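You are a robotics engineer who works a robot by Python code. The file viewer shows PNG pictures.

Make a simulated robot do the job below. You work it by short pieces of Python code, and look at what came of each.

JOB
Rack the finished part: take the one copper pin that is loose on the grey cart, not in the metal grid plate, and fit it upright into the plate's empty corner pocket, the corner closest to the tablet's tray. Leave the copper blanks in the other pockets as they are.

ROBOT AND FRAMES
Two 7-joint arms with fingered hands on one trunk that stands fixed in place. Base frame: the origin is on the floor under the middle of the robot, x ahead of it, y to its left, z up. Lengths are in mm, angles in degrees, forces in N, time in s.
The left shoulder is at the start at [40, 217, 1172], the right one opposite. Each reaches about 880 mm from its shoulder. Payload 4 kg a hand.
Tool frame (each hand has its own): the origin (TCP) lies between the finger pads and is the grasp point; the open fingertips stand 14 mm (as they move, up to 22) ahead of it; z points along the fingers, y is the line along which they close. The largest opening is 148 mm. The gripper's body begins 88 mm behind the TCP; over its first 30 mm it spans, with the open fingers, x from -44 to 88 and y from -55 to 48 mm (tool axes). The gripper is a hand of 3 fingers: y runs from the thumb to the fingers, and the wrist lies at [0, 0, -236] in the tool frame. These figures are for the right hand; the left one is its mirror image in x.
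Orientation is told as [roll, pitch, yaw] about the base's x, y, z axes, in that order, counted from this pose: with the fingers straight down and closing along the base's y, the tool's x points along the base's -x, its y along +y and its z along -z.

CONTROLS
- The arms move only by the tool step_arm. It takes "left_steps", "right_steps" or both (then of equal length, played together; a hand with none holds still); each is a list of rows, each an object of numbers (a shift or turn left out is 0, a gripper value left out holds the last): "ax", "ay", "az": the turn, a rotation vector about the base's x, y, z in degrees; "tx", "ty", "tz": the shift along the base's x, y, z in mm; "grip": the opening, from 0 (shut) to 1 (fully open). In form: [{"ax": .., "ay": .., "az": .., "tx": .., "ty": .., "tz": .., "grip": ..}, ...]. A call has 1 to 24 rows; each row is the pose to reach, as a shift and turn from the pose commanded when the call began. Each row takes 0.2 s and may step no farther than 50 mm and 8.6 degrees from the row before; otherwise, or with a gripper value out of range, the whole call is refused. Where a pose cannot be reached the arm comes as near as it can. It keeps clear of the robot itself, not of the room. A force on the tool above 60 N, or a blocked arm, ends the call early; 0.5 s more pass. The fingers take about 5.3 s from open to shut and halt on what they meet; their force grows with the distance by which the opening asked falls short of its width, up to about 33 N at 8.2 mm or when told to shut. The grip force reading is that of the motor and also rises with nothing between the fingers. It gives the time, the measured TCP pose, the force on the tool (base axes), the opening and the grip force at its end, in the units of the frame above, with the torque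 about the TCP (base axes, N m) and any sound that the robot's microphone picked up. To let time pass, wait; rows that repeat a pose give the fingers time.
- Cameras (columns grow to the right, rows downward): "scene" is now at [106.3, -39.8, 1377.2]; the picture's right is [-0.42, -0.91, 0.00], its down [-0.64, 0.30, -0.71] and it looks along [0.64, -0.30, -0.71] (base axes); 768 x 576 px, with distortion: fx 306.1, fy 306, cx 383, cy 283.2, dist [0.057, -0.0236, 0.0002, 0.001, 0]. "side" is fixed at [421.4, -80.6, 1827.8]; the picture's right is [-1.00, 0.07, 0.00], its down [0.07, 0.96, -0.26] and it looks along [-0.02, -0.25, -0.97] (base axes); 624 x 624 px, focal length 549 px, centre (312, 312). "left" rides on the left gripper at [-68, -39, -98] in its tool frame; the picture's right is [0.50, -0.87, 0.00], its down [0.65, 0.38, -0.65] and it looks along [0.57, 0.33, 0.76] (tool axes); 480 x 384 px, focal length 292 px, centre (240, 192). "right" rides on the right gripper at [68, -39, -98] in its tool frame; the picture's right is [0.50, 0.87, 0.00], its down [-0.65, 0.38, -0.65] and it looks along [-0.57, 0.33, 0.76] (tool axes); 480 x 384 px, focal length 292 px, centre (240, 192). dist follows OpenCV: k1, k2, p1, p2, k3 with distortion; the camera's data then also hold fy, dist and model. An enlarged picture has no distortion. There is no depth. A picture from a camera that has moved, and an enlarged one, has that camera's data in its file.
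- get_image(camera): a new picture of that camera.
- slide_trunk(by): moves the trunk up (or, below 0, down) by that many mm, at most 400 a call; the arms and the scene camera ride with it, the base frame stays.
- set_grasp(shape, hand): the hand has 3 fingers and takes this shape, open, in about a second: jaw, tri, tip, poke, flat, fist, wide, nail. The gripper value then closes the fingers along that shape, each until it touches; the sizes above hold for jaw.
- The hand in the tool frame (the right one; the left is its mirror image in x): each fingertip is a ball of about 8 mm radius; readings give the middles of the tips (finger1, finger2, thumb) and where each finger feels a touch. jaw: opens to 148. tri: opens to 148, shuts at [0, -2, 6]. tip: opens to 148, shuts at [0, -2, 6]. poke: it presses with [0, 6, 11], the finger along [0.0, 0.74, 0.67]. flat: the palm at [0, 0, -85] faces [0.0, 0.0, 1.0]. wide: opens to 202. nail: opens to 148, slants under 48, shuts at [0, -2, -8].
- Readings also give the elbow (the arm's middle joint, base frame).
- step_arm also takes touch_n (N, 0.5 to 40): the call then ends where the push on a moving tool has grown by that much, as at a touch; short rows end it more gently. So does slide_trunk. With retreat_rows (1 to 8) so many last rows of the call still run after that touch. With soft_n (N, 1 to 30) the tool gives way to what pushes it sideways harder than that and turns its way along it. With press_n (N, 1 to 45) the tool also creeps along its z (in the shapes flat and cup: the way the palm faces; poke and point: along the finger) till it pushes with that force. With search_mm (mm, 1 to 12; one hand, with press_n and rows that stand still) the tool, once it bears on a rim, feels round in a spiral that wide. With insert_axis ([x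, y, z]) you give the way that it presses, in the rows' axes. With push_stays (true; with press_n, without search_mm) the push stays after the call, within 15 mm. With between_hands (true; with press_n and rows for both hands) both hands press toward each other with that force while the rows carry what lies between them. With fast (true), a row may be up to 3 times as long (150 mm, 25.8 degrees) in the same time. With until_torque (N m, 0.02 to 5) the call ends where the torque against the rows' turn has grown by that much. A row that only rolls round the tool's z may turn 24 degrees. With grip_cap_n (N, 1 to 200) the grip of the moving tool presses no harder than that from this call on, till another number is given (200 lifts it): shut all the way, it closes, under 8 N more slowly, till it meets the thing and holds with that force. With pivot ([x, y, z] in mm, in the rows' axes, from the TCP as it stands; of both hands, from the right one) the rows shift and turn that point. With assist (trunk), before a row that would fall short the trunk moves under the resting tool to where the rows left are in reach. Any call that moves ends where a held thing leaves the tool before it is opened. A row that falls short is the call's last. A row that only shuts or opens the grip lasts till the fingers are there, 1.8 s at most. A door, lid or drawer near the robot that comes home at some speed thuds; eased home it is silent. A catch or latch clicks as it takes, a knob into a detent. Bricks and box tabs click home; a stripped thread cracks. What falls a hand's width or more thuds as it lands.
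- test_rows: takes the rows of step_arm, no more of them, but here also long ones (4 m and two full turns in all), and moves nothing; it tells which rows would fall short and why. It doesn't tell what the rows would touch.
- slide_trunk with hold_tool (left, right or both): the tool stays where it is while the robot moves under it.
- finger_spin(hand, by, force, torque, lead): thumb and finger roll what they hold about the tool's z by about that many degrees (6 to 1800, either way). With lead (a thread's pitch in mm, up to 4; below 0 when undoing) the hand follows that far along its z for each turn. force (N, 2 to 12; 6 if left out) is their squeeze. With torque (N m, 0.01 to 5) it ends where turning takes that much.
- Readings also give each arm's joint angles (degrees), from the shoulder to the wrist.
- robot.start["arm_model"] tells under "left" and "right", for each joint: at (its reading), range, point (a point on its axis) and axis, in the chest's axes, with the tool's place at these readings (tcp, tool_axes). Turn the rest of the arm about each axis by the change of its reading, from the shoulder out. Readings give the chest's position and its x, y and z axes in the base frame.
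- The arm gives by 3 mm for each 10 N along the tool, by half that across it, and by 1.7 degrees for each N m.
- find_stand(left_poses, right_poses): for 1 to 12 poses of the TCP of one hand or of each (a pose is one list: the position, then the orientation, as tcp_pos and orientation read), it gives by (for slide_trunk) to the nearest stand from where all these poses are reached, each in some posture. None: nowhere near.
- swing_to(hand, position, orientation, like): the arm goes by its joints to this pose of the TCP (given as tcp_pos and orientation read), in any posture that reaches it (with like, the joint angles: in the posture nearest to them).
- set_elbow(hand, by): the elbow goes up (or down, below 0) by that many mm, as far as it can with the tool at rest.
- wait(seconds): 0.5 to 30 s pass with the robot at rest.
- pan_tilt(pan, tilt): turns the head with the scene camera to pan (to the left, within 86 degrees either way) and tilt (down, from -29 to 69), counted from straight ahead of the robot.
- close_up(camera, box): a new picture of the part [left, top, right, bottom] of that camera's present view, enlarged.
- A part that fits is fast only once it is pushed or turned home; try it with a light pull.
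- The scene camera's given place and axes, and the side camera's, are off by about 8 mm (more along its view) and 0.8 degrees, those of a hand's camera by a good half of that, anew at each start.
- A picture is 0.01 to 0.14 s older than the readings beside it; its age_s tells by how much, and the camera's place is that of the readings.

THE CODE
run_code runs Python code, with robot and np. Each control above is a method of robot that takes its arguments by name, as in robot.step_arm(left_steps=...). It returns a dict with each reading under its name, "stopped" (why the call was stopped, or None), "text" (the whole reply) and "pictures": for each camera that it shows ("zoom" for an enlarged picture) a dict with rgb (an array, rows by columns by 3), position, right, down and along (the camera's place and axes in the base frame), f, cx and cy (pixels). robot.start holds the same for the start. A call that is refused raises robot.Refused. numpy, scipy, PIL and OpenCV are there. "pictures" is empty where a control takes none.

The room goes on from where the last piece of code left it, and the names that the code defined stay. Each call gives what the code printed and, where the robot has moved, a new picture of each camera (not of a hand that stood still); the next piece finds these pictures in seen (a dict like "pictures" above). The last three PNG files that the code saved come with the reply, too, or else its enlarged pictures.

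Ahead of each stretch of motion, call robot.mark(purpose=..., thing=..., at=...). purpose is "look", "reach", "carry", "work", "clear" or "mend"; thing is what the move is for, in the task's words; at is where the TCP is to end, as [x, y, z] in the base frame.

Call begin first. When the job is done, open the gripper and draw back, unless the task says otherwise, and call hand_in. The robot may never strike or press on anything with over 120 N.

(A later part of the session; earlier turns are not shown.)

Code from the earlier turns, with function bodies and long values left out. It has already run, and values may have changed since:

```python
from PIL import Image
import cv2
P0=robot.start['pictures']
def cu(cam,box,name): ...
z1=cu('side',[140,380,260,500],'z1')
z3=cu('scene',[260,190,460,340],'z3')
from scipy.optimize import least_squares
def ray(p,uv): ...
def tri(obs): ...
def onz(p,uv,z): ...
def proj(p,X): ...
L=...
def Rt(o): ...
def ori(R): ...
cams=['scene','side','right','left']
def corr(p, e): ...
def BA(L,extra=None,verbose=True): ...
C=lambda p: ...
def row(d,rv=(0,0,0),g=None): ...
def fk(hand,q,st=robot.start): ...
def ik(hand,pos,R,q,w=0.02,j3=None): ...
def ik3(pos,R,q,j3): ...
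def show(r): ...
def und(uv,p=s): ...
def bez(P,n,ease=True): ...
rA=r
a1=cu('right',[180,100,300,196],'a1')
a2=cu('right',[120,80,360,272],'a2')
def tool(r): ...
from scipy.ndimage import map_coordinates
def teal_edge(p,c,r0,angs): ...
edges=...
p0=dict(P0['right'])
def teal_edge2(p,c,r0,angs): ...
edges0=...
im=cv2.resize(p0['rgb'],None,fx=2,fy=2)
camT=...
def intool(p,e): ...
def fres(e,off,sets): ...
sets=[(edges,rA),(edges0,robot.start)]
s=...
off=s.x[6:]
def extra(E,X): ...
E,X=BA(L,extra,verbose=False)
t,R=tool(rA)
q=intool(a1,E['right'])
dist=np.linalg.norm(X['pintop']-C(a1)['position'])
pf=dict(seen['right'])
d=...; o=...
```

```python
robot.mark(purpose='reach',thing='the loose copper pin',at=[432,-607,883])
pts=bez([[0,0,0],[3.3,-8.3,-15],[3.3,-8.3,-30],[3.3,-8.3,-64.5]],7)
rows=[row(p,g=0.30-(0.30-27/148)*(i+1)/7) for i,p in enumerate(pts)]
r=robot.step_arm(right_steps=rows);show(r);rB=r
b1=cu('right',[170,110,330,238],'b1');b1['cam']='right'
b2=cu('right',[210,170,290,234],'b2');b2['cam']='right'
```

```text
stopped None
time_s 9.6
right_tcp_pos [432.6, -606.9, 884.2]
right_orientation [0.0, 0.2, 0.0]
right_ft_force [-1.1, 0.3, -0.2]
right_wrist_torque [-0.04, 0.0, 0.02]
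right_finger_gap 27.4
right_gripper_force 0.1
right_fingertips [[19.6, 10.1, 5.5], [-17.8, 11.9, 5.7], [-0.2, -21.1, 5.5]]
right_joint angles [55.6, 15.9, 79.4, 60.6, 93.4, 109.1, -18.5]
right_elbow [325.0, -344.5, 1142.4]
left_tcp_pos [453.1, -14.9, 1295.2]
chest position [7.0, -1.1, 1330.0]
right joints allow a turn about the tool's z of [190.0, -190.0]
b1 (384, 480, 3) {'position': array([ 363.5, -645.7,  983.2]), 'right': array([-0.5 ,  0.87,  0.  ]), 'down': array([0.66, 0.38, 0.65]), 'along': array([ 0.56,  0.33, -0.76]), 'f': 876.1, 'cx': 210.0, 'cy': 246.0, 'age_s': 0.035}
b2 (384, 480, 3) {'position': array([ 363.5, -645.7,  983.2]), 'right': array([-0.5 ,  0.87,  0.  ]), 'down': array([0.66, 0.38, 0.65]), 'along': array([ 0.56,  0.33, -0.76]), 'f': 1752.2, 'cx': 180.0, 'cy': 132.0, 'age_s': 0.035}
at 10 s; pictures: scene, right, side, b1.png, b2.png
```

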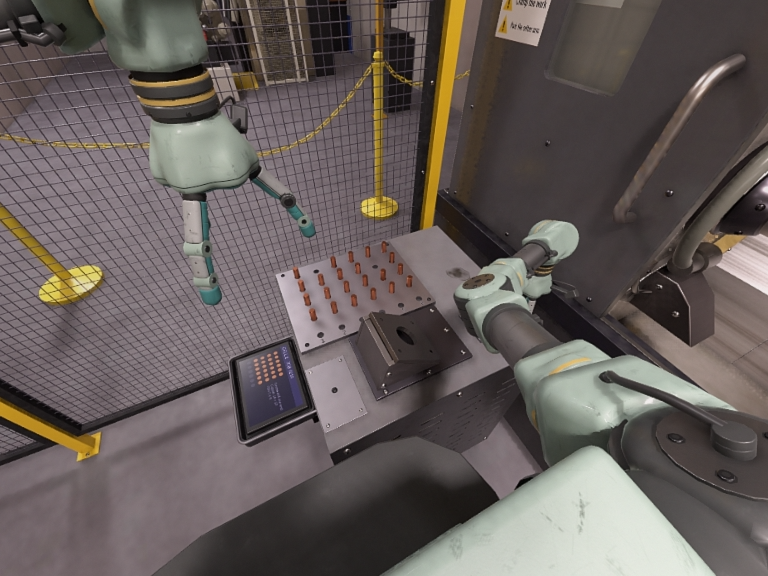

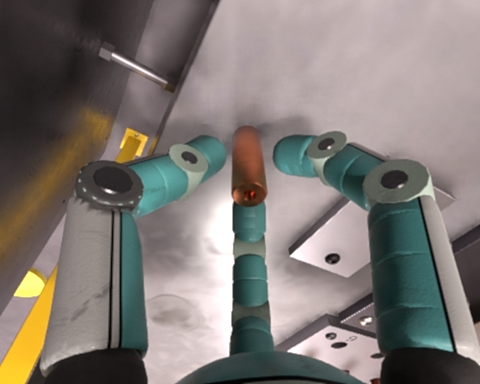

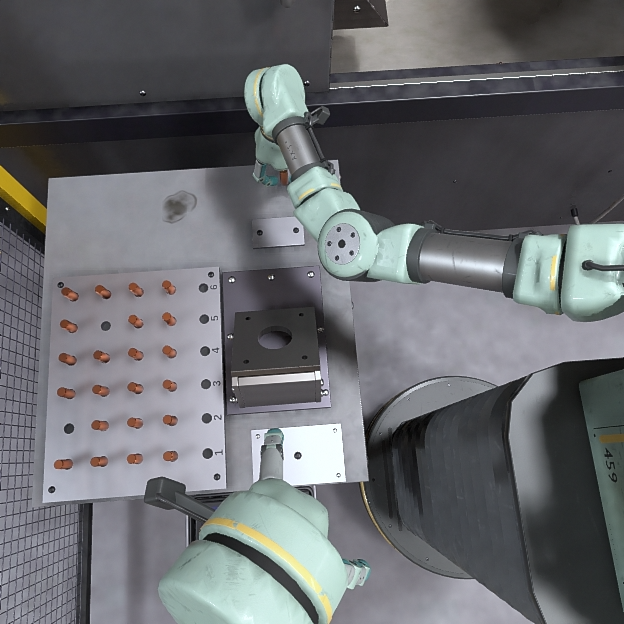

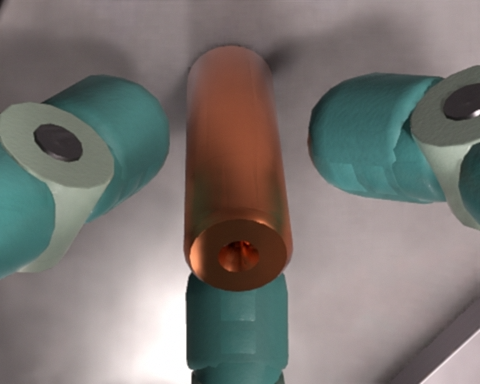

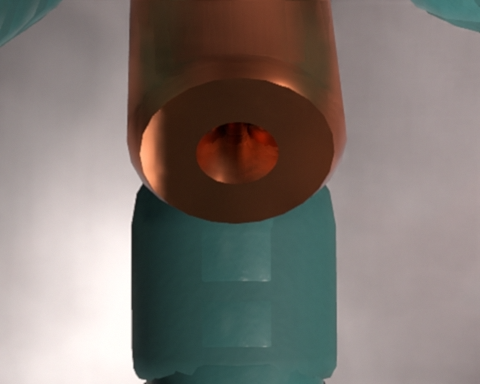

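```python
q=intool(b2,E['right']);o,d=ray(q,(237.3,152.5))
for z in (-8,-9,-10,-11):
    Pp=o+d*(z-o[2])/d[2];print(Pp,16*b2['f']/((Pp+[0,0,1]-o)@q['along']))
print(b2['rgb'][140,122:132].tolist(),b2['rgb'][140,341:351].tolist())
print(tri([(C(b2),(237.3,152.5)),(C(a1),(208.7,98.5))]))
print(np.mean(rB['right_fingertips'],0))
def draw_pin(p,top,ax,name,e=None,rad=8,ln=50):
    q=intool(p,E['right']);im=cv2.resize(p['rgb'],None,fx=2,fy=2);ax=np.array(ax,float);ax/=np.linalg.norm(ax)
    u=np.cross(ax,[0,1,0]);u/=np.linalg.norm(u);v=np.cross(ax,u)
    for h in (1,ln-1):
        for a in np.linspace(0,2*np.pi,40):
            x=proj(q,np.array(top)+ax*h+rad*(u*np.cos(a)+v*np.sin(a)));cv2.circle(im,(int(x[0]*2),int(x[1]*2)),1,(0,255,0),-1)
    Image.fromarray(im).save(name)
draw_pin(b1,o+d*(-9.3-o[2])/d[2],[0,0,1],'d1.png')
```

```text
[-1.35  0.35 -8.  ] 214.7221242427309
[-0.61 -0.13 -9.  ] 216.93485228476743
[  0.13  -0.61 -10.  ] 219.19365984587984
[  0.87  -1.09 -11.  ] 221.50000146329276
[[184, 174, 172], [184, 173, 172], [185, 173, 172], [185, 172, 170], [166, 146, 143], [126, 97, 89], [108, 71, 60], [111, 70, 58], [111, 68, 55], [109, 66, 52]] [[141, 89, 76], [144, 93, 81], [145, 96, 86], [143, 98, 90], [144, 106, 99], [144, 115, 110], [147, 128, 126], [145, 131, 130], [144, 133, 132], [144, 133, 132]]
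(array([ 431.42, -607.36,  894.88]), [np.float64(0.5117672191562027), np.float64(0.511767219156192)])
[0.53 0.3  5.57]
at 10 s; pictures: d1.png
```

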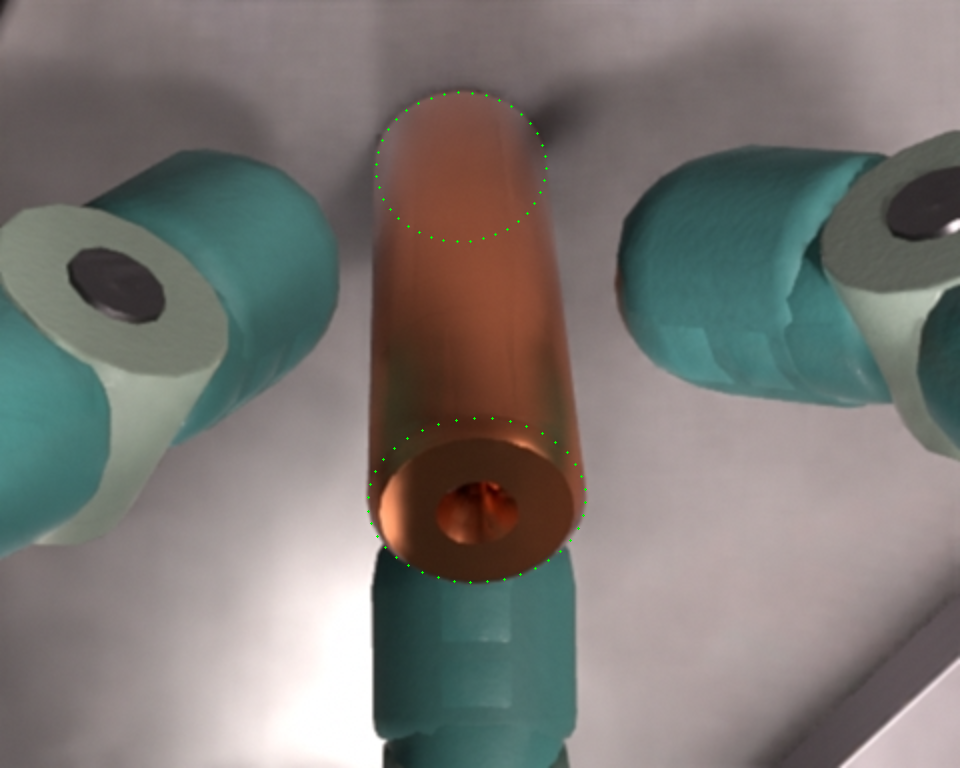

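```python
r=robot.step_arm(right_steps=[row([0,0,0],g=0)],grip_cap_n=15);show(r);rC=r
print(r['text'])
c1=cu('right',[170,110,330,238],'c1');c1['cam']='right'
c2=cu('right',[210,170,290,234],'c2');c2['cam']='right'
```

```text
stopped None
time_s 11.1
right_tcp_pos [432.9, -606.5, 883.8]
right_orientation [0.0, 0.1, 0.0]
right_ft_force [-0.4, 0.7, 0.7]
right_wrist_torque [0.01, -0.02, 0.03]
right_finger_gap 11.9
right_gripper_force 10.2
right_fingertips [[12.7, 8.3, 5.1], [-10.3, 6.2, 4.6], [0.9, -13.0, 6.6]]
right_joint angles [55.6, 15.9, 79.5, 60.7, 93.5, 109.1, -18.5]
right_elbow [325.0, -344.5, 1142.4]
left_tcp_pos [453.0, -15.0, 1295.1]
chest position [7.1, -1.1, 1330.0]
left_mean force [0.01, -0.02, 0.27]
right_mean force [-0.17, -0.06, 0.23]
right_touch [[8.1, 5.5, 4.9], [-5.6, 4.6, 4.9], [1.2, -7.3, 6.7]]
right joints allow a turn about the tool's z of [190.0, -190.0]
time_s: 11.1
left_tcp_pos: [453.0, -15.0, 1295.1]
left_orientation: [0.1, 0.1, 0.0]
left_ft_force: [0.5, -0.8, 0.8]
left_mean force: [0.01, -0.02, 0.27]
left_wrist_torque: [0.01, -0.03, 0.03]
left_finger_gap: 148.0
left_gripper_force: 0.1
left_shape: jaw
left_fingertips: [[-71.3, 40.6, 6.0], [70.2, 41.1, 5.7], [0.2, -82.2, 6.3]]
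left_joint angles: [120.1, 10.1, -95.4, 87.9, -96.9, 111.5, -49.5]
left_elbow: [354.6, 254.6, 1511.9]
right_tcp_pos: [432.9, -606.5, 883.8]
right_orientation: [0.0, 0.1, 0.0]
right_ft_force: [-0.4, 0.7, 0.7]
right_mean force: [-0.17, -0.06, 0.23]
right_wrist_torque: [0.01, -0.02, 0.03]
right_finger_gap: 11.9
right_gripper_force: 10.2
right_shape: jaw
right_fingertips: [[12.7, 8.3, 5.1], [-10.3, 6.2, 4.6], [0.9, -13.0, 6.6]]
right_touch: [[8.1, 5.5, 4.9], [-5.6, 4.6, 4.9], [1.2, -7.3, 6.7]]
right_joint angles: [55.6, 15.9, 79.5, 60.7, 93.5, 109.1, -18.5]
right_elbow: [325.0, -344.5, 1142.4]
right joints allow a turn about the tool's z of: [190.0, -190.0]
trunk travel left (down, up): [-502.0, 3.0]
chest position: [7.1, -1.1, 1330.0]
chest axes: [[1.0, 0.0, -0.0047], [0.0, 1.0, 0.0018], [0.0047, -0.0018, 1.0]]
head pan, tilt: [-24.9, 44.7]
c1 (384, 480, 3) {'position': array([ 363.7, -645.4,  982.8]), 'right': array([-0.5 ,  0.87,  0.  ]), 'down': array([0.66, 0.38, 0.65]), 'along': array([ 0.56,  0.33, -0.76]), 'f': 876.1, 'cx': 210.0, 'cy': 246.0, 'age_s': 0.041}
c2 (384, 480, 3) {'position': array([ 363.7, -645.4,  982.8]), 'right': array([-0.5 ,  0.87,  0.  ]), 'down': array([0.66, 0.38, 0.65]), 'along': array([ 0.56,  0.33, -0.76]), 'f': 1752.2, 'cx': 180.0, 'cy': 132.0, 'age_s': 0.041}
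at 11 s; pictures: scene, right, side, c1.png, c2.png
```

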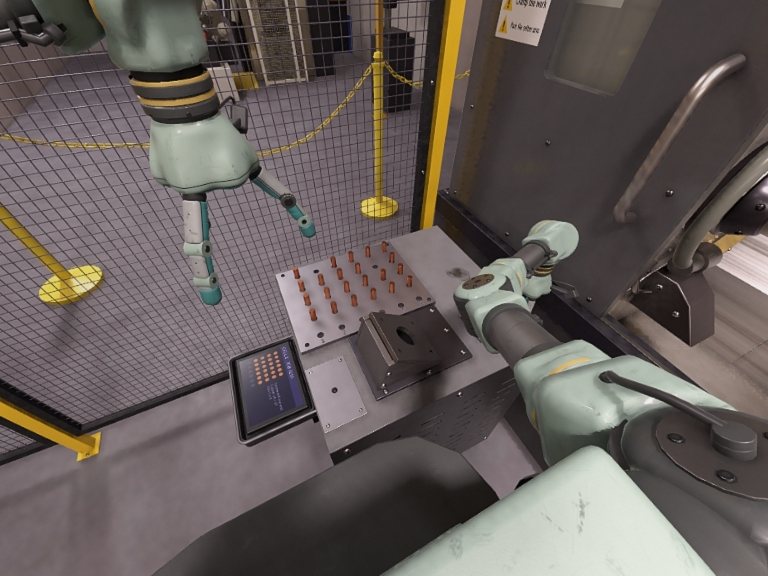

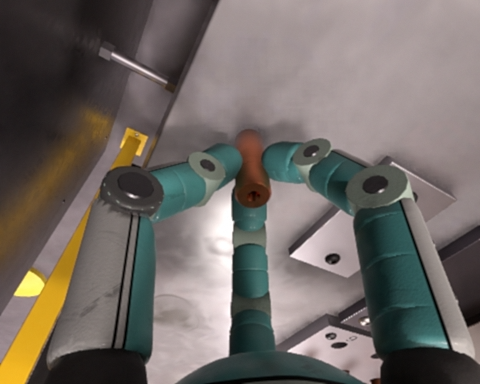

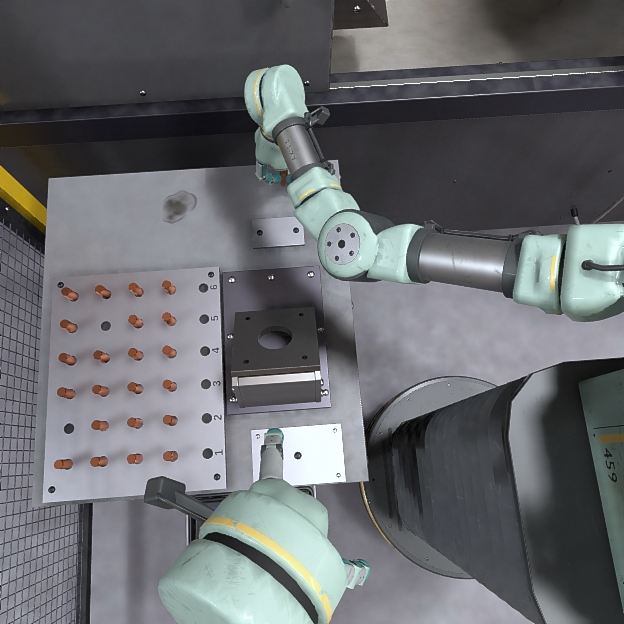

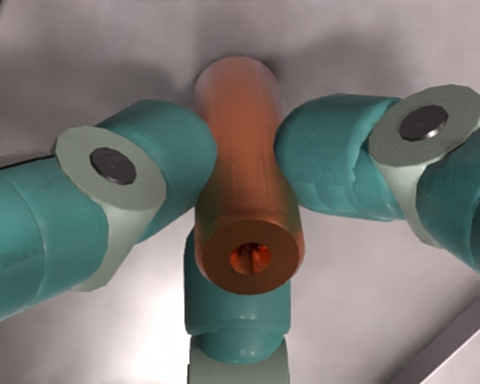

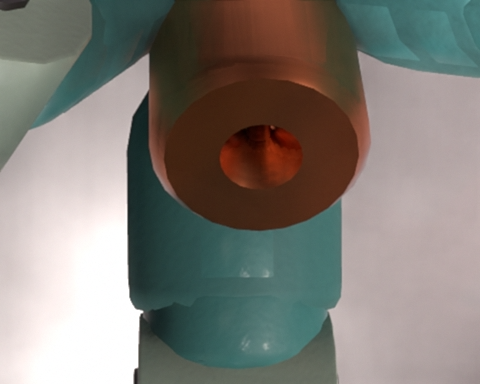

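```python
st=np.array([432.3,-606.6,884.])
pts=bez([st,[432,-607,1000],[470,-590,975],[620,-470,970],[600,-300,970],[597,-93,990],[597,-93.3,932]],24)
print(np.round(pts).astype(int).tolist(),np.linalg.norm(np.diff(pts,axis=0),axis=1).max())
rows=[row(p-st) for p in pts]
t=robot.test_rows(right_steps=rows);print(t['text'])
ok=all(p[0]>585 and p[2]>955 for p in pts if -270<p[1]<-160)
if 'every row is in reach' in t['text'] and ok:
    robot.mark(purpose='carry',thing='the loose copper pin',at=[597,-93,884])
    r=robot.step_arm(right_steps=rows);show(r);rD=r
    d1=cu('right',[170,85,330,213],'d1');d1['cam']='right'
    d2=cu('right',[205,85,285,149],'d2');d2['cam']='right'
    d3=cu('scene',[270,270,370,345],'d3');d3['cam']='scene'
```

```text
[[432, -607, 887], [432, -607, 896], [433, -606, 911], [437, -604, 930], [447, -596, 950], [466, -580, 964], [486, -558, 970], [507, -531, 973], [526, -500, 974], [543, -467, 974], [558, -431, 974], [570, -393, 974], [579, -355, 973], [586, -317, 973], [591, -279, 972], [595, -243, 971], [597, -210, 970], [597, -179, 968], [598, -151, 964], [598, -127, 959], [597, -109, 952], [597, -97, 943], [597, -94, 935], [597, -93, 932]] 39.40025180369967
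every row is in reach
right fingertips at the last pose, as now bent (base frame): [[584.0, -85.0, 925.0], [607.0, -87.0, 926.0], [597.0, -106.0, 925.0]]
stopped None
time_s 18.2
right_tcp_pos [596.9, -91.7, 931.1]
right_orientation [-0.1, 0.1, 0.0]
right_ft_force [-0.1, -0.1, -2.3]
right_wrist_torque [-0.01, -0.01, 0.03]
right_finger_gap 10.9
right_gripper_force 14.9
right_fingertips [[12.9, 6.5, 4.6], [-10.4, 4.8, 5.7], [0.9, -13.0, 6.6]]
right_joint angles [47.4, -16.5, 6.0, 60.1, 112.4, 136.3, 42.0]
right_elbow [318.0, -119.0, 1117.7]
left_tcp_pos [453.6, -13.4, 1295.4]
chest position [8.2, 0.1, 1330.3]
right_touch [[8.5, 3.7, 4.9], [-5.5, 2.6, 6.0], [1.4, -7.5, 5.7]]
right joints allow a turn about the tool's z of [20.0, -240.0]
d1 (384, 480, 3) {'position': array([ 528.8, -132. , 1029.8]), 'right': array([-0.5 ,  0.87, -0.  ]), 'down': array([0.66, 0.38, 0.65]), 'along': array([ 0.56,  0.33, -0.76]), 'f': 876.1, 'cx': 210.0, 'cy': 321.0, 'age_s': 0.024}
d2 (384, 480, 3) {'position': array([ 528.8, -132. , 1029.8]), 'right': array([-0.5 ,  0.87, -0.  ]), 'down': array([0.66, 0.38, 0.65]), 'along': array([ 0.56,  0.33, -0.76]), 'f': 1752.2, 'cx': 210.0, 'cy': 642.0, 'age_s': 0.024}
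d3 (576, 768, 3) {'position': array([ 108.5,  -37.3, 1536.9]), 'right': array([-0.42, -0.91,  0.  ]), 'down': array([-0.64,  0.3 , -0.71]), 'along': array([ 0.64, -0.3 , -0.71]), 'f': 2355.0, 'cx': 865.6, 'cy': 101.5, 'age_s': 0.027}
at 18 s; pictures: scene, right, side, d1.png, d2.png, d3.png
```

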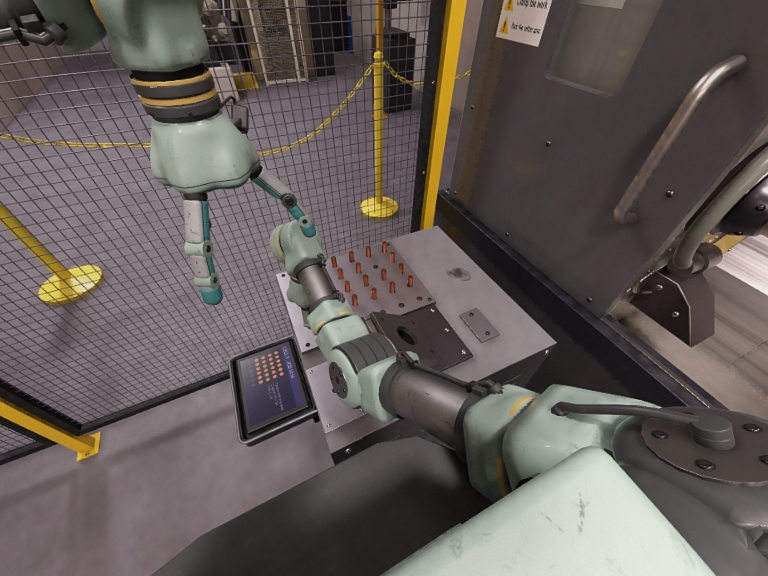

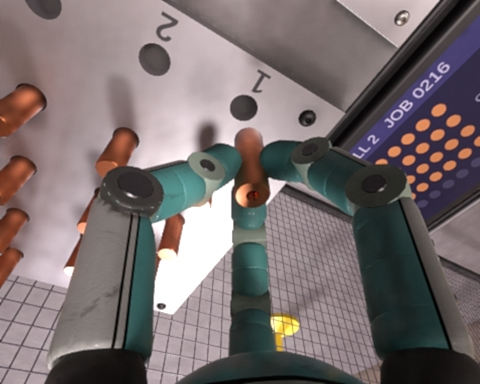

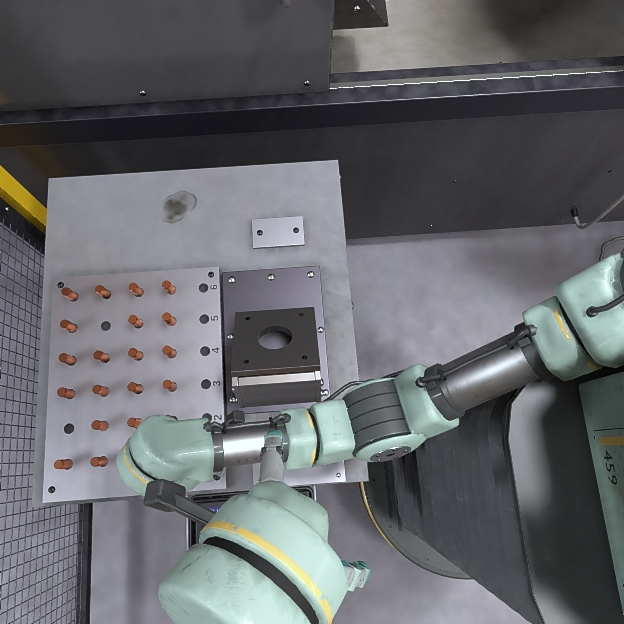

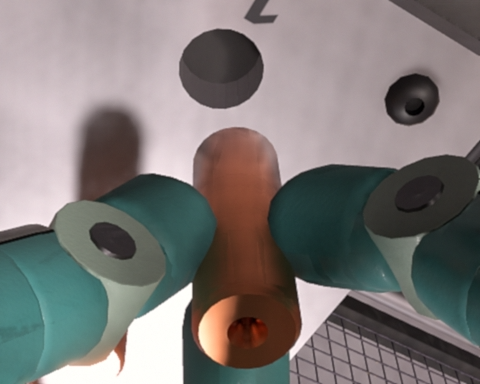

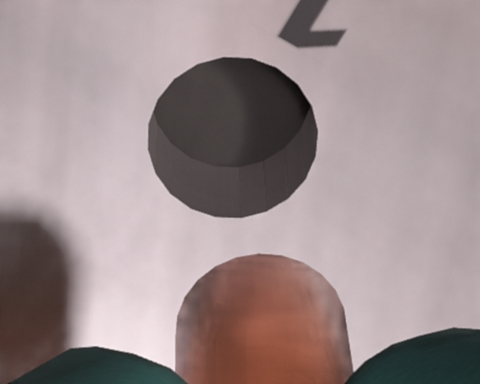

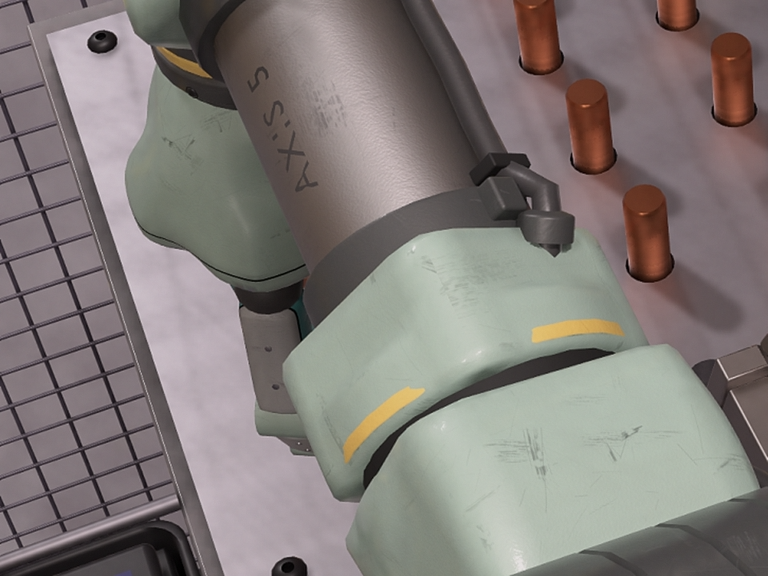

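```python
d4=cu('right',[115,28,195,92],'d4');d4['cam']='right'
d5=cu('right',[210,170,290,234],'d5');d5['cam']='right'
def edge(p,c,r0,angs,sign=1,ch=1,lo=.75,hi=1.3):
    im=p['rgb'].astype(float)[...,ch];out=[]
    for a in np.radians(angs):
        rr=np.arange(r0*lo,r0*hi,.25);u=c[0]+rr*np.cos(a);v=c[1]+rr*np.sin(a)
        g=sign*np.convolve(np.gradient(map_coordinates(im,[v-.5,u-.5],order=1)),np.ones(7)/7,'same');i=g.argmax();out.append((u[i],v[i]))
    return np.array(out)
def circ(p,pts,z):
    Q=np.array([onz(C(p),uv,z) for uv in pts])[:,:2]
    s=least_squares(lambda x:np.linalg.norm(Q-x[:2],axis=1)-x[2],[*Q.mean(0),9],loss='soft_l1',f_scale=.1);return s.x,np.std(s.fun)
e1=edge(d2,(233,137),82,np.arange(0,360,6));e2=edge(d4,(238,188),96,np.arange(0,360,6))
for z in (855,856.6,858):
    a,sa=circ(d2,e1,z);b,sb=circ(d4,e2,z);print(z,a,b,round(sa,2),round(sb,2),np.linalg.norm(a[:2]-b[:2]))
eb=edge(d2,(262,334),83,np.arange(185,356,6),ch=2,lo=.85,hi=1.15)
im=cv2.resize(d2['rgb'],None,fx=2,fy=2)
for u,v in np.r_[e1,eb]: cv2.circle(im,(int(u*2),int(v*2)),1,(0,255,0),-1)
Image.fromarray(im).save('e1.png')
print(d5['rgb'][145,135:150,1].tolist(),d5['rgb'][145,355:370,1].tolist())
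```

```text
d4 (384, 480, 3) {'position': array([ 528.8, -132. , 1029.8]), 'right': array([-0.5 ,  0.87, -0.  ]), 'down': array([0.66, 0.38, 0.65]), 'along': array([ 0.56,  0.33, -0.76]), 'f': 1752.2, 'cx': 750.0, 'cy': 984.0, 'age_s': 0.024}
d5 (384, 480, 3) {'position': array([ 528.8, -132. , 1029.8]), 'right': array([-0.5 ,  0.87, -0.  ]), 'down': array([0.66, 0.38, 0.65]), 'along': array([ 0.56,  0.33, -0.76]), 'f': 1752.2, 'cx': 180.0, 'cy': 132.0, 'age_s': 0.024}
855 [596.45 -94.9    9.29] [ 596.45 -155.75    9.31] 0.04 0.03 60.85466825837534
856.6 [595.84 -95.29   9.21] [ 595.83 -155.61    9.23] 0.04 0.03 60.31935155995693
858 [595.29 -95.63   9.14] [ 595.29 -155.48    9.16] 0.04 0.03 59.85094933877185
[34, 34, 35, 33, 33, 32, 31, 38, 54, 54, 52, 50, 49, 48, 48] [37, 37, 37, 38, 37, 38, 36, 51, 115, 178, 185, 179, 181, 180, 181]
at 18 s; pictures: d4.png, d5.png, e1.png
```

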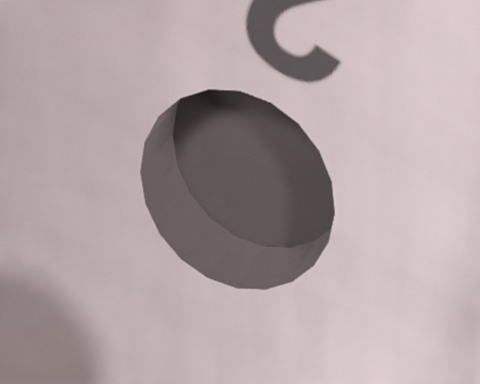

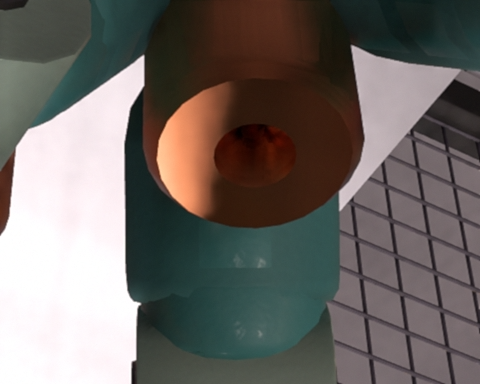

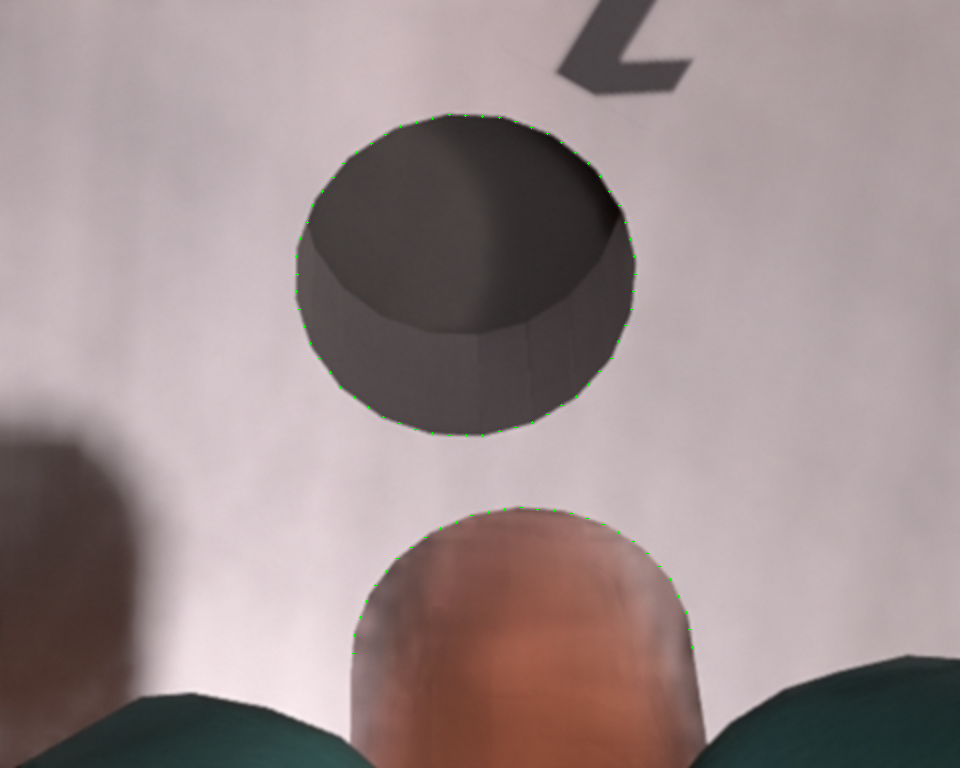

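```python
o,d=ray(C(d5),(255,155.5));w=363.5-142.6
dep=16*d5['f']/w-0.76
top=o+d*dep/(d@C(d5)['along']);print('top',top)
bot,sb=circ(d2,eb,top[2]-49);print('bottom',bot,sb,top[2]-50)
# same method on the pin while it still stood on the cart
o,d=ray(C(b2),(237.3,152.5));t0=o+d*(16*b2['f']/219.9-.76)/(d@C(b2)['along'])
eb0=edge(b1,(231,85),41,np.arange(190,350,8),sign=-1,ch=0,lo=.85,hi=1.15)
print('standing',t0,circ(b1,eb0,t0[2]-49))
hole=circ(d2,e1,857.4)[0];print('hole',hole,'shift',hole[:2]-bot[:2])
print('tilt deg',np.degrees((top[:2]-bot[:2])/49))
```

```text
top [595.46 -92.68 942.09]
bottom [596.72 -92.31   7.96] 0.02561875786213824 892.0948230657152
standing [ 430.93 -607.08  895.03] (array([ 431.1 , -606.91,    7.99]), np.float64(0.03527895907568621))
hole [595.53 -95.48   9.17] shift [-1.19 -3.17]
tilt deg [-1.47 -0.43]
at 18 s; pictures: none, as the robot has not moved
```

```python
pts=bez([[0,0,0],[-1.1,-3.1,-10],[-1.1,-3.1,-30.5]],5)
r=robot.step_arm(right_steps=[row(p) for p in pts]);show(r);rE=r
f2=cu('right',[105,45,185,109],'f2');f2['cam']='right'
f3=cu('right',[170,100,330,228],'f3');f3['cam']='right'
f1=cu('right',[208,110,288,174],'f1');f1['cam']='right'
```

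```text
stopped None
time_s 19.9
right_tcp_pos [594.4, -95.9, 900.1]
right_orientation [-0.1, 0.1, 0.0]
right_ft_force [-0.4, -0.9, -1.1]
right_wrist_torque [0.0, -0.05, -0.01]
right_finger_gap 11.4
right_gripper_force 15.4
right_fingertips [[12.9, 6.5, 4.6], [-9.1, 4.9, 5.0], [0.9, -13.0, 6.6]]
right_joint angles [45.8, -15.1, 4.7, 57.3, 119.3, 129.0, 47.9]
right_elbow [312.6, -123.2, 1107.9]
left_tcp_pos [453.6, -13.3, 1295.4]
chest position [8.2, 0.1, 1330.3]
right_touch [[8.7, 4.4, 5.4], [-5.7, 3.2, 6.6], [1.0, -8.2, 5.8]]
right joints allow a turn about the tool's z of [30.0, -240.0]
f2 (384, 480, 3) {'position': array([ 528.1, -135.6,  999.3]), 'right': array([-0.5 ,  0.87, -0.  ]), 'down': array([0.66, 0.38, 0.65]), 'along': array([ 0.56,  0.33, -0.76]), 'f': 1752.2, 'cx': 810.0, 'cy': 882.0, 'age_s': 0.047}
f3 (384, 480, 3) {'position': array([ 528.1, -135.6,  999.3]), 'right': array([-0.5 ,  0.87, -0.  ]), 'down': array([0.66, 0.38, 0.65]), 'along': array([ 0.56,  0.33, -0.76]), 'f': 876.1, 'cx': 210.0, 'cy': 276.0, 'age_s': 0.047}
f1 (384, 480, 3) {'position': array([ 528.1, -135.6,  999.3]), 'right': array([-0.5 ,  0.87, -0.  ]), 'down': array([0.66, 0.38, 0.65]), 'along': array([ 0.56,  0.33, -0.76]), 'f': 1752.2, 'cx': 192.0, 'cy': 492.0, 'age_s': 0.047}
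at 20 s; pictures: scene, right, side, f2.png, f3.png, f1.png
```

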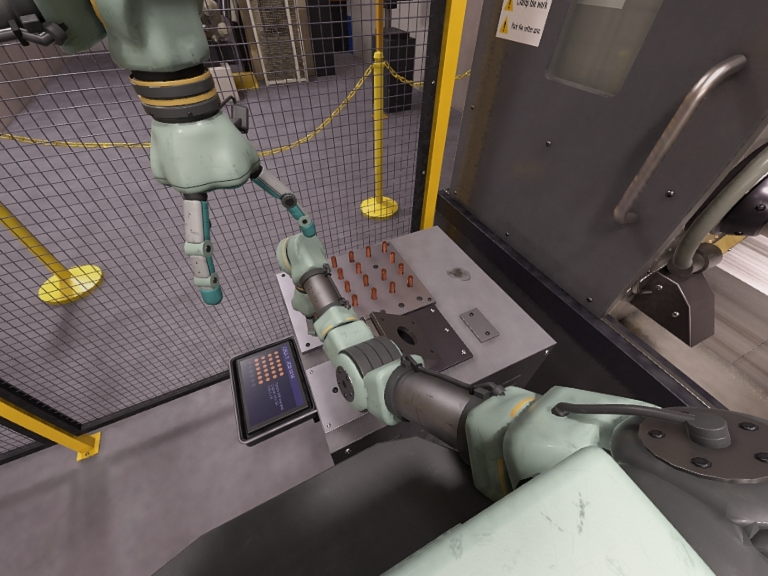

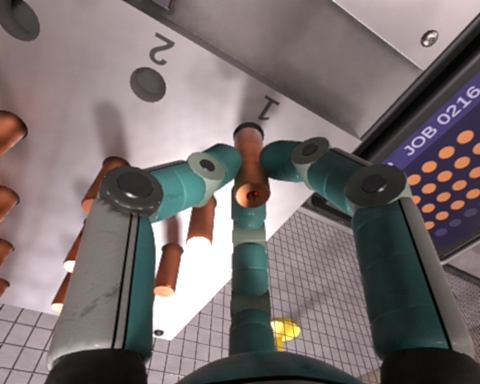

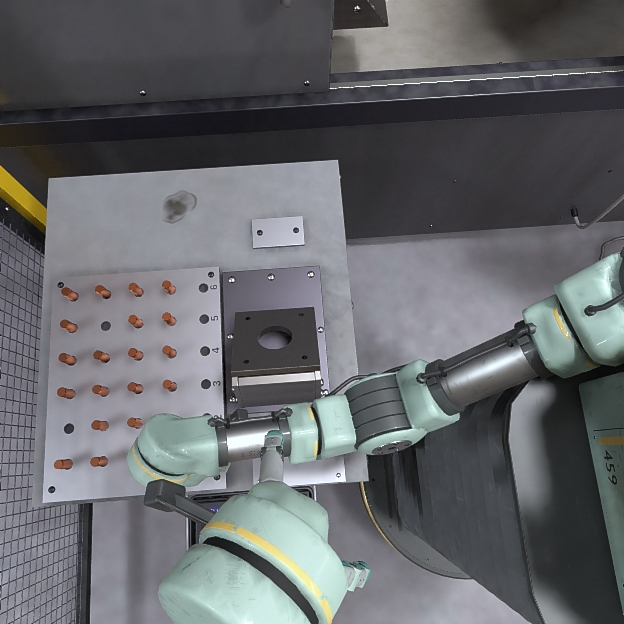

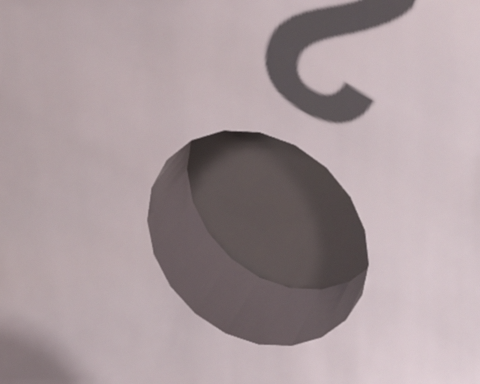

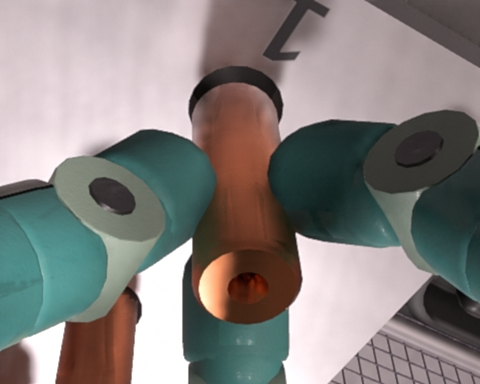

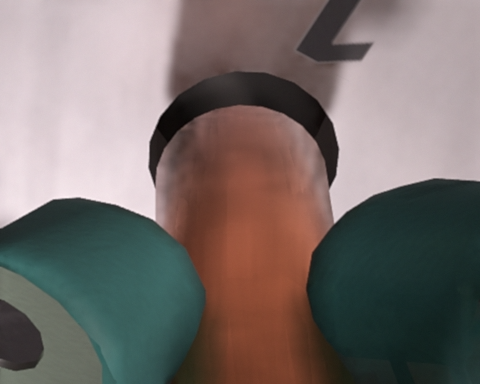

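```python
g1=edge(f1,(244,161),93,np.arange(172,368,6),lo=.9,hi=1.15);g2=edge(f2,(258,238),108,np.arange(0,360,6))
gb=edge(f1,(244,185),83,np.arange(195,346,6),ch=0,lo=.85,hi=1.1)
for z in (856.5,857.4,858.3):
    a,sa=circ(f1,g1,z);b,sb=circ(f2,g2,z);print(z,a,b,round(sa,2),round(sb,2),np.linalg.norm(a[:2]-b[:2]))
print(circ(f1,gb,893.1-30.5))
```

```text
856.5 [596.76 -95.24   9.16] [ 596.82 -155.31    9.2 ] 0.04 0.04 60.07137870476131
857.4 [596.33 -95.53   9.11] [ 596.39 -155.24    9.15] 0.04 0.04 59.710686411776344
858.3 [595.9  -95.81   9.05] [ 595.96 -155.16    9.09] 0.04 0.04 59.349994191077776
(array([596.05, -95.76,   7.49]), np.float64(0.43924439187088454))
at 20 s; pictures: none, as the robot has not moved
```

```python
robot.mark(purpose='carry',thing='the copper pin into the empty corner pocket',at=[596,-95,882])
zs=[-2.5,-5,-7.5,-10,-12.5,-14.5,-16,-17,-18,-19,-20,-21,-22]
r=robot.step_arm(right_steps=[row([0.5,0.5,z]) for z in zs],touch_n=3);show(r);rF=r
h1=cu('right',[170,100,330,228],'h1');h1['cam']='right'
h2=cu('right',[210,170,290,234],'h2');h2['cam']='right'
```

```text
stopped stopped in row 13 (right hand): the force on the tool changed by as much as was asked; the commanded pose now lies on the row's line, as far along as the tool got
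time_s 23.0
right_tcp_pos [596.5, -95.5, 883.4]
right_orientation [-0.1, 0.2, 0.0]
right_ft_force [-1.3, 0.6, 1.2]
right_wrist_torque [0.0, 0.0, -0.02]
right_finger_gap 11.3
right_gripper_force 14.9
right_fingertips [[12.9, 6.5, 4.6], [-9.8, 4.8, 6.5], [0.9, -13.0, 6.6]]
right_joint angles [46.0, -15.6, 7.1, 53.4, 121.4, 122.5, 51.4]
right_elbow [312.9, -125.5, 1108.4]
left_tcp_pos [453.9, -13.4, 1295.2]
chest position [8.2, 0.0, 1330.3]
right_touch [[8.7, 3.6, 5.0], [-4.9, 3.7, 5.6], [1.2, -8.5, 6.3]]
right joints allow a turn about the tool's z of [20.0, -240.0]
stopped in row 13 (right hand) the force on the tool changed by as much as was asked; the commanded pose now lies on the row's line, as far along as the tool got
h1 (384, 480, 3) {'position': array([ 528.8, -134.8,  982.2]), 'right': array([-0.5 ,  0.87,  0.  ]), 'down': array([0.66, 0.38, 0.65]), 'along': array([ 0.56,  0.33, -0.76]), 'f': 876.1, 'cx': 210.0, 'cy': 276.0, 'age_s': 0.044}
h2 (384, 480, 3) {'position': array([ 528.8, -134.8,  982.2]), 'right': array([-0.5 ,  0.87,  0.  ]), 'down': array([0.66, 0.38, 0.65]), 'along': array([ 0.56,  0.33, -0.76]), 'f': 1752.2, 'cx': 180.0, 'cy': 132.0, 'age_s': 0.044}
at 23 s; pictures: scene, right, side, h1.png, h2.png
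```

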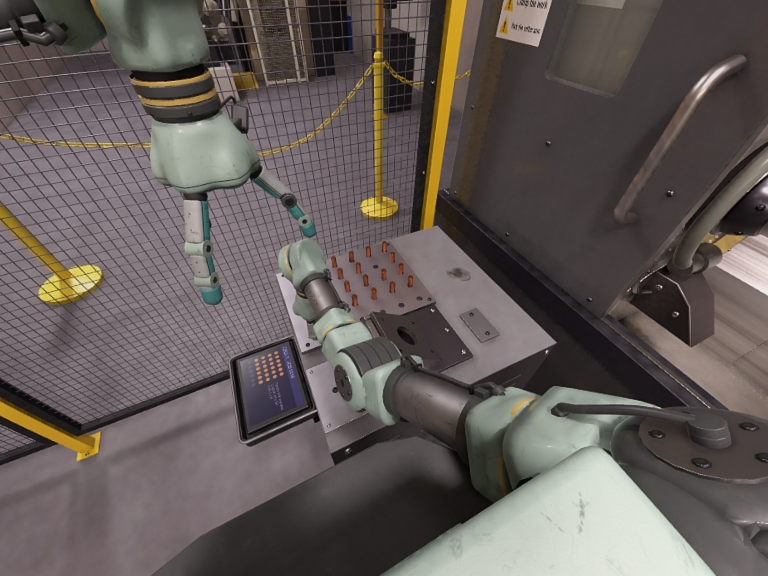

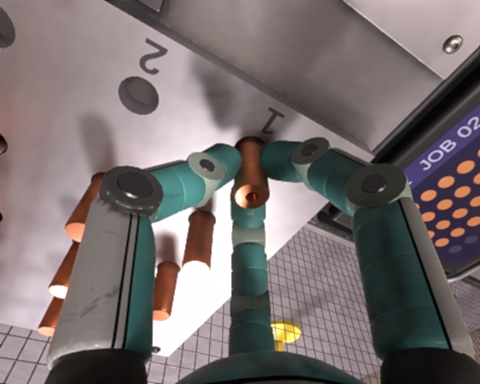

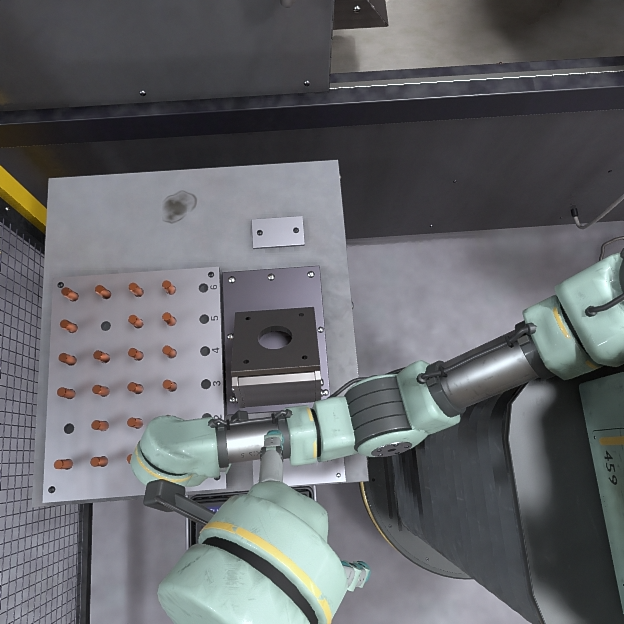

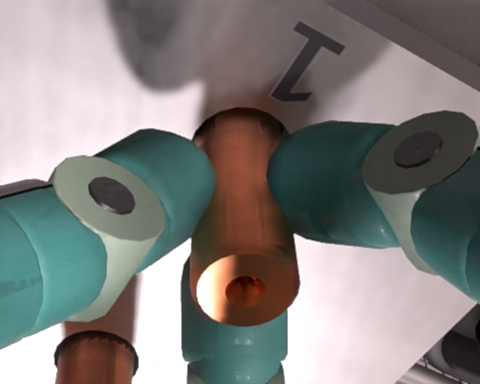

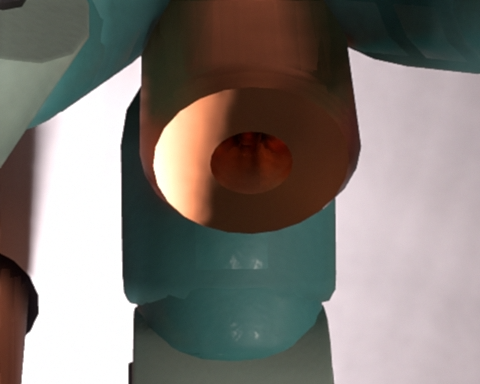

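```python
g=34/148
pts=bez([[0,0,0],[0,0,80],[0,0,115],[0,-110,120]],11)
rows=[row([0,0,0],g=g)]+[row(p,g=g+(0.4-g)*max(0,(i-2)/8)) for i,p in enumerate(pts)]
t=robot.test_rows(right_steps=rows);print(t['text'],np.round(pts).tolist())
if 'every row is in reach' in t['text']:
    robot.mark(purpose='clear',thing='the copper pin',at=[596,-205,1003])
    r=robot.step_arm(right_steps=rows);show(r);rG=r
    k1=cu('side',[140,380,260,500],'k1');k1['cam']='side'
    k2=cu('scene',[265,270,365,345],'k2');k2['cam']='scene'
    k3=cu('right',[280,80,460,224],'k3');k3['cam']='right'
```

```text
every row is in reach
right fingertips at the last pose, as now bent (base frame): [[583.0, -199.0, 997.0], [606.0, -201.0, 996.0], [596.0, -219.0, 996.0]] [[0.0, -0.0, 5.0], [0.0, -0.0, 17.0], [0.0, -0.0, 36.0], [0.0, -3.0, 59.0], [0.0, -10.0, 83.0], [0.0, -28.0, 102.0], [0.0, -52.0, 112.0], [0.0, -75.0, 117.0], [0.0, -93.0, 119.0], [0.0, -105.0, 120.0], [0.0, -110.0, 120.0]]
stopped None
time_s 27.5
right_tcp_pos [596.8, -205.6, 1001.4]
right_orientation [0.0, 0.1, 0.0]
right_ft_force [0.3, 0.8, -0.1]
right_wrist_torque [0.05, 0.01, 0.02]
right_finger_gap 57.7
right_gripper_force 0.0
right_fingertips [[33.3, 19.4, 5.7], [-32.1, 18.9, 6.1], [0.2, -36.4, 6.0]]
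right_joint angles [52.3, 10.8, -21.1, 72.0, 130.8, 165.3, 32.8]
right_elbow [341.0, -273.7, 1131.9]
left_tcp_pos [453.2, -14.3, 1295.4]
chest position [6.8, 0.3, 1330.5]
right joints allow a turn about the tool's z of [140.0, -230.0]
k1 (624, 624, 3) {'position': array([ 421.4,  -80.6, 1827.8]), 'right': array([-1.  ,  0.07,  0.  ]), 'down': array([ 0.07,  0.96, -0.26]), 'along': array([-0.02, -0.25, -0.97]), 'f': 2852.6, 'cx': 894.4, 'cy': -353.6, 'age_s': 0.087}
k2 (576, 768, 3) {'position': array([ 108.5,  -38.4, 1536.6]), 'right': array([-0.42, -0.91,  0.  ]), 'down': array([-0.64,  0.3 , -0.71]), 'along': array([ 0.64, -0.3 , -0.71]), 'f': 2355.0, 'cx': 904.0, 'cy': 101.5, 'age_s': 0.026}
k3 (384, 480, 3) {'position': array([ 528.6, -246.3, 1099.9]), 'right': array([-0.5 ,  0.87,  0.  ]), 'down': array([0.66, 0.38, 0.65]), 'along': array([ 0.56,  0.33, -0.76]), 'f': 778.7, 'cx': -106.7, 'cy': 298.7, 'age_s': 0.022}
at 27 s; pictures: scene, right, side, k1.png, k2.png, k3.png
```

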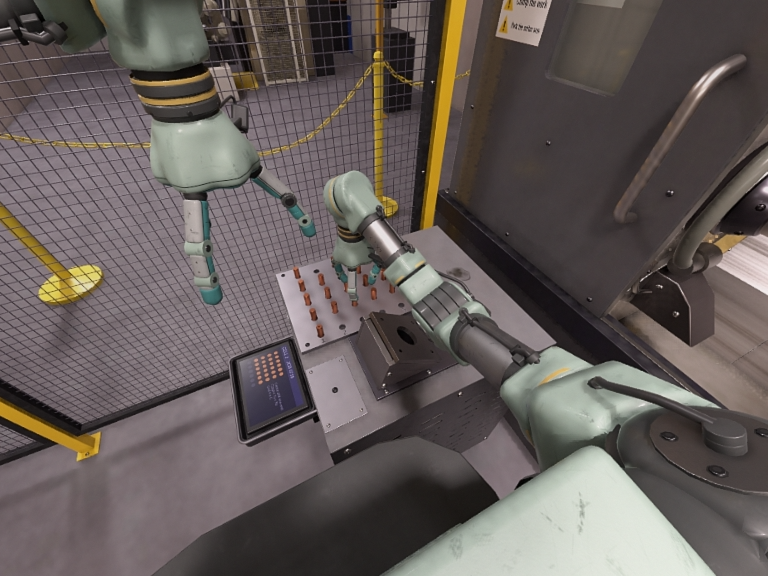

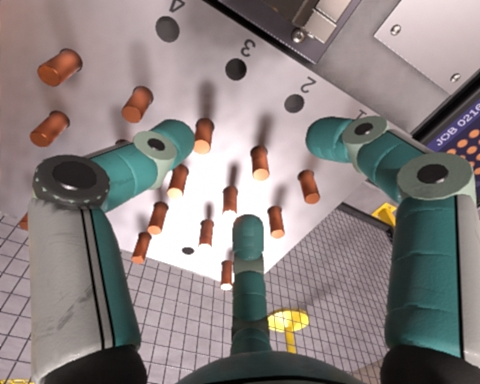

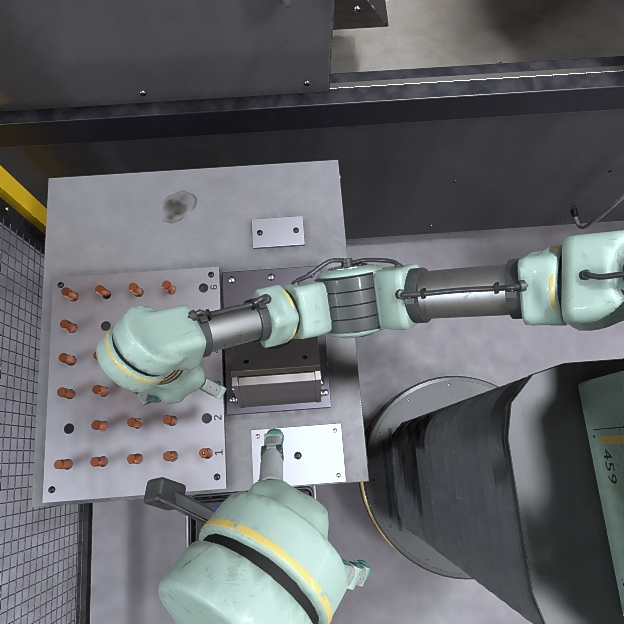

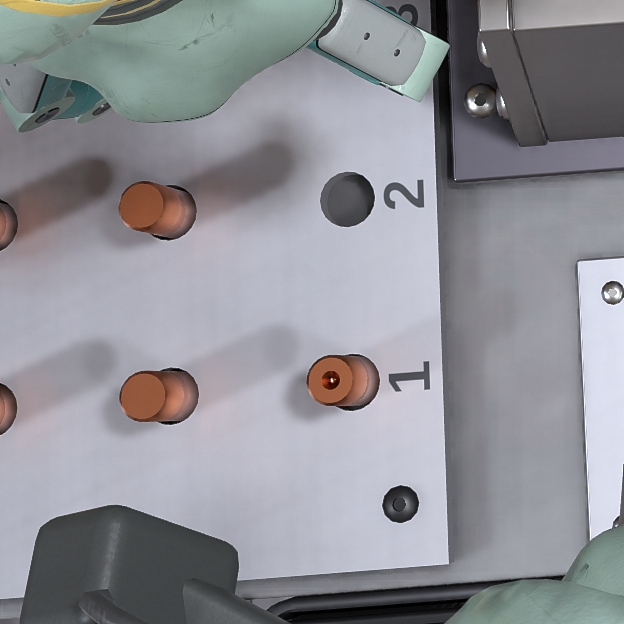

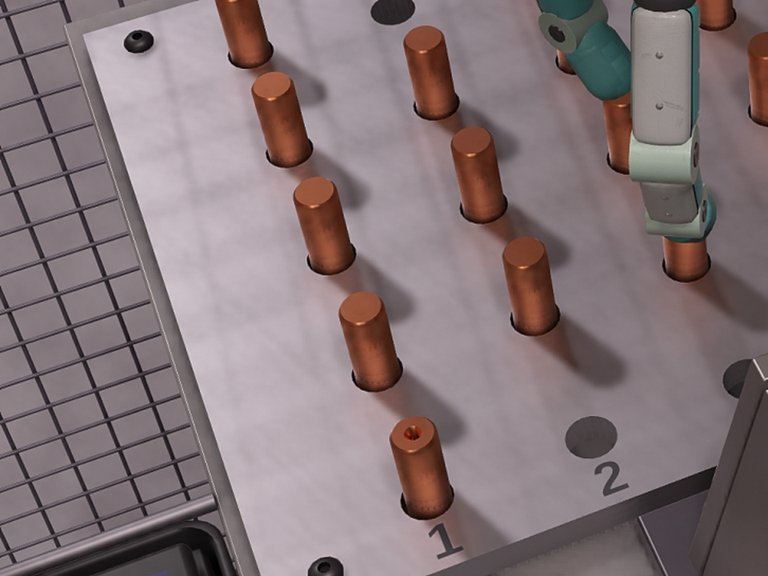

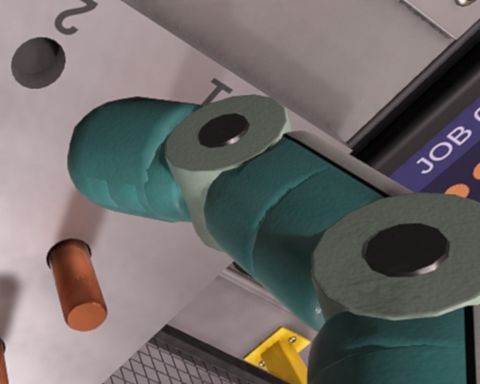

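```python
print('pin',tri([(C(k1),(330.5,380)),(C(k2),(413,433))]))
print('blank',tri([(C(k1),(142.5,396)),(C(k2),(361.5,307))]))
print('pocket 2',tri([(C(k1),(347.5,199)),(C(k2),(591,437.5))]))
```

```text
pin (array([597.54, -94.15, 893.99]), [np.float64(0.005563271909424157), np.float64(0.005563271909482891)])
blank (array([657.64, -93.84, 893.62]), [np.float64(0.13364185903617806), np.float64(0.13364185903618697)])
pocket 2 (array([ 597.35, -153.66,  856.57]), [np.float64(0.14661922351449846), np.float64(0.14661922351448153)])
at 27 s; pictures: none, as the robot has not moved
```

Request:
hand_in()

```text
Handed in.
```

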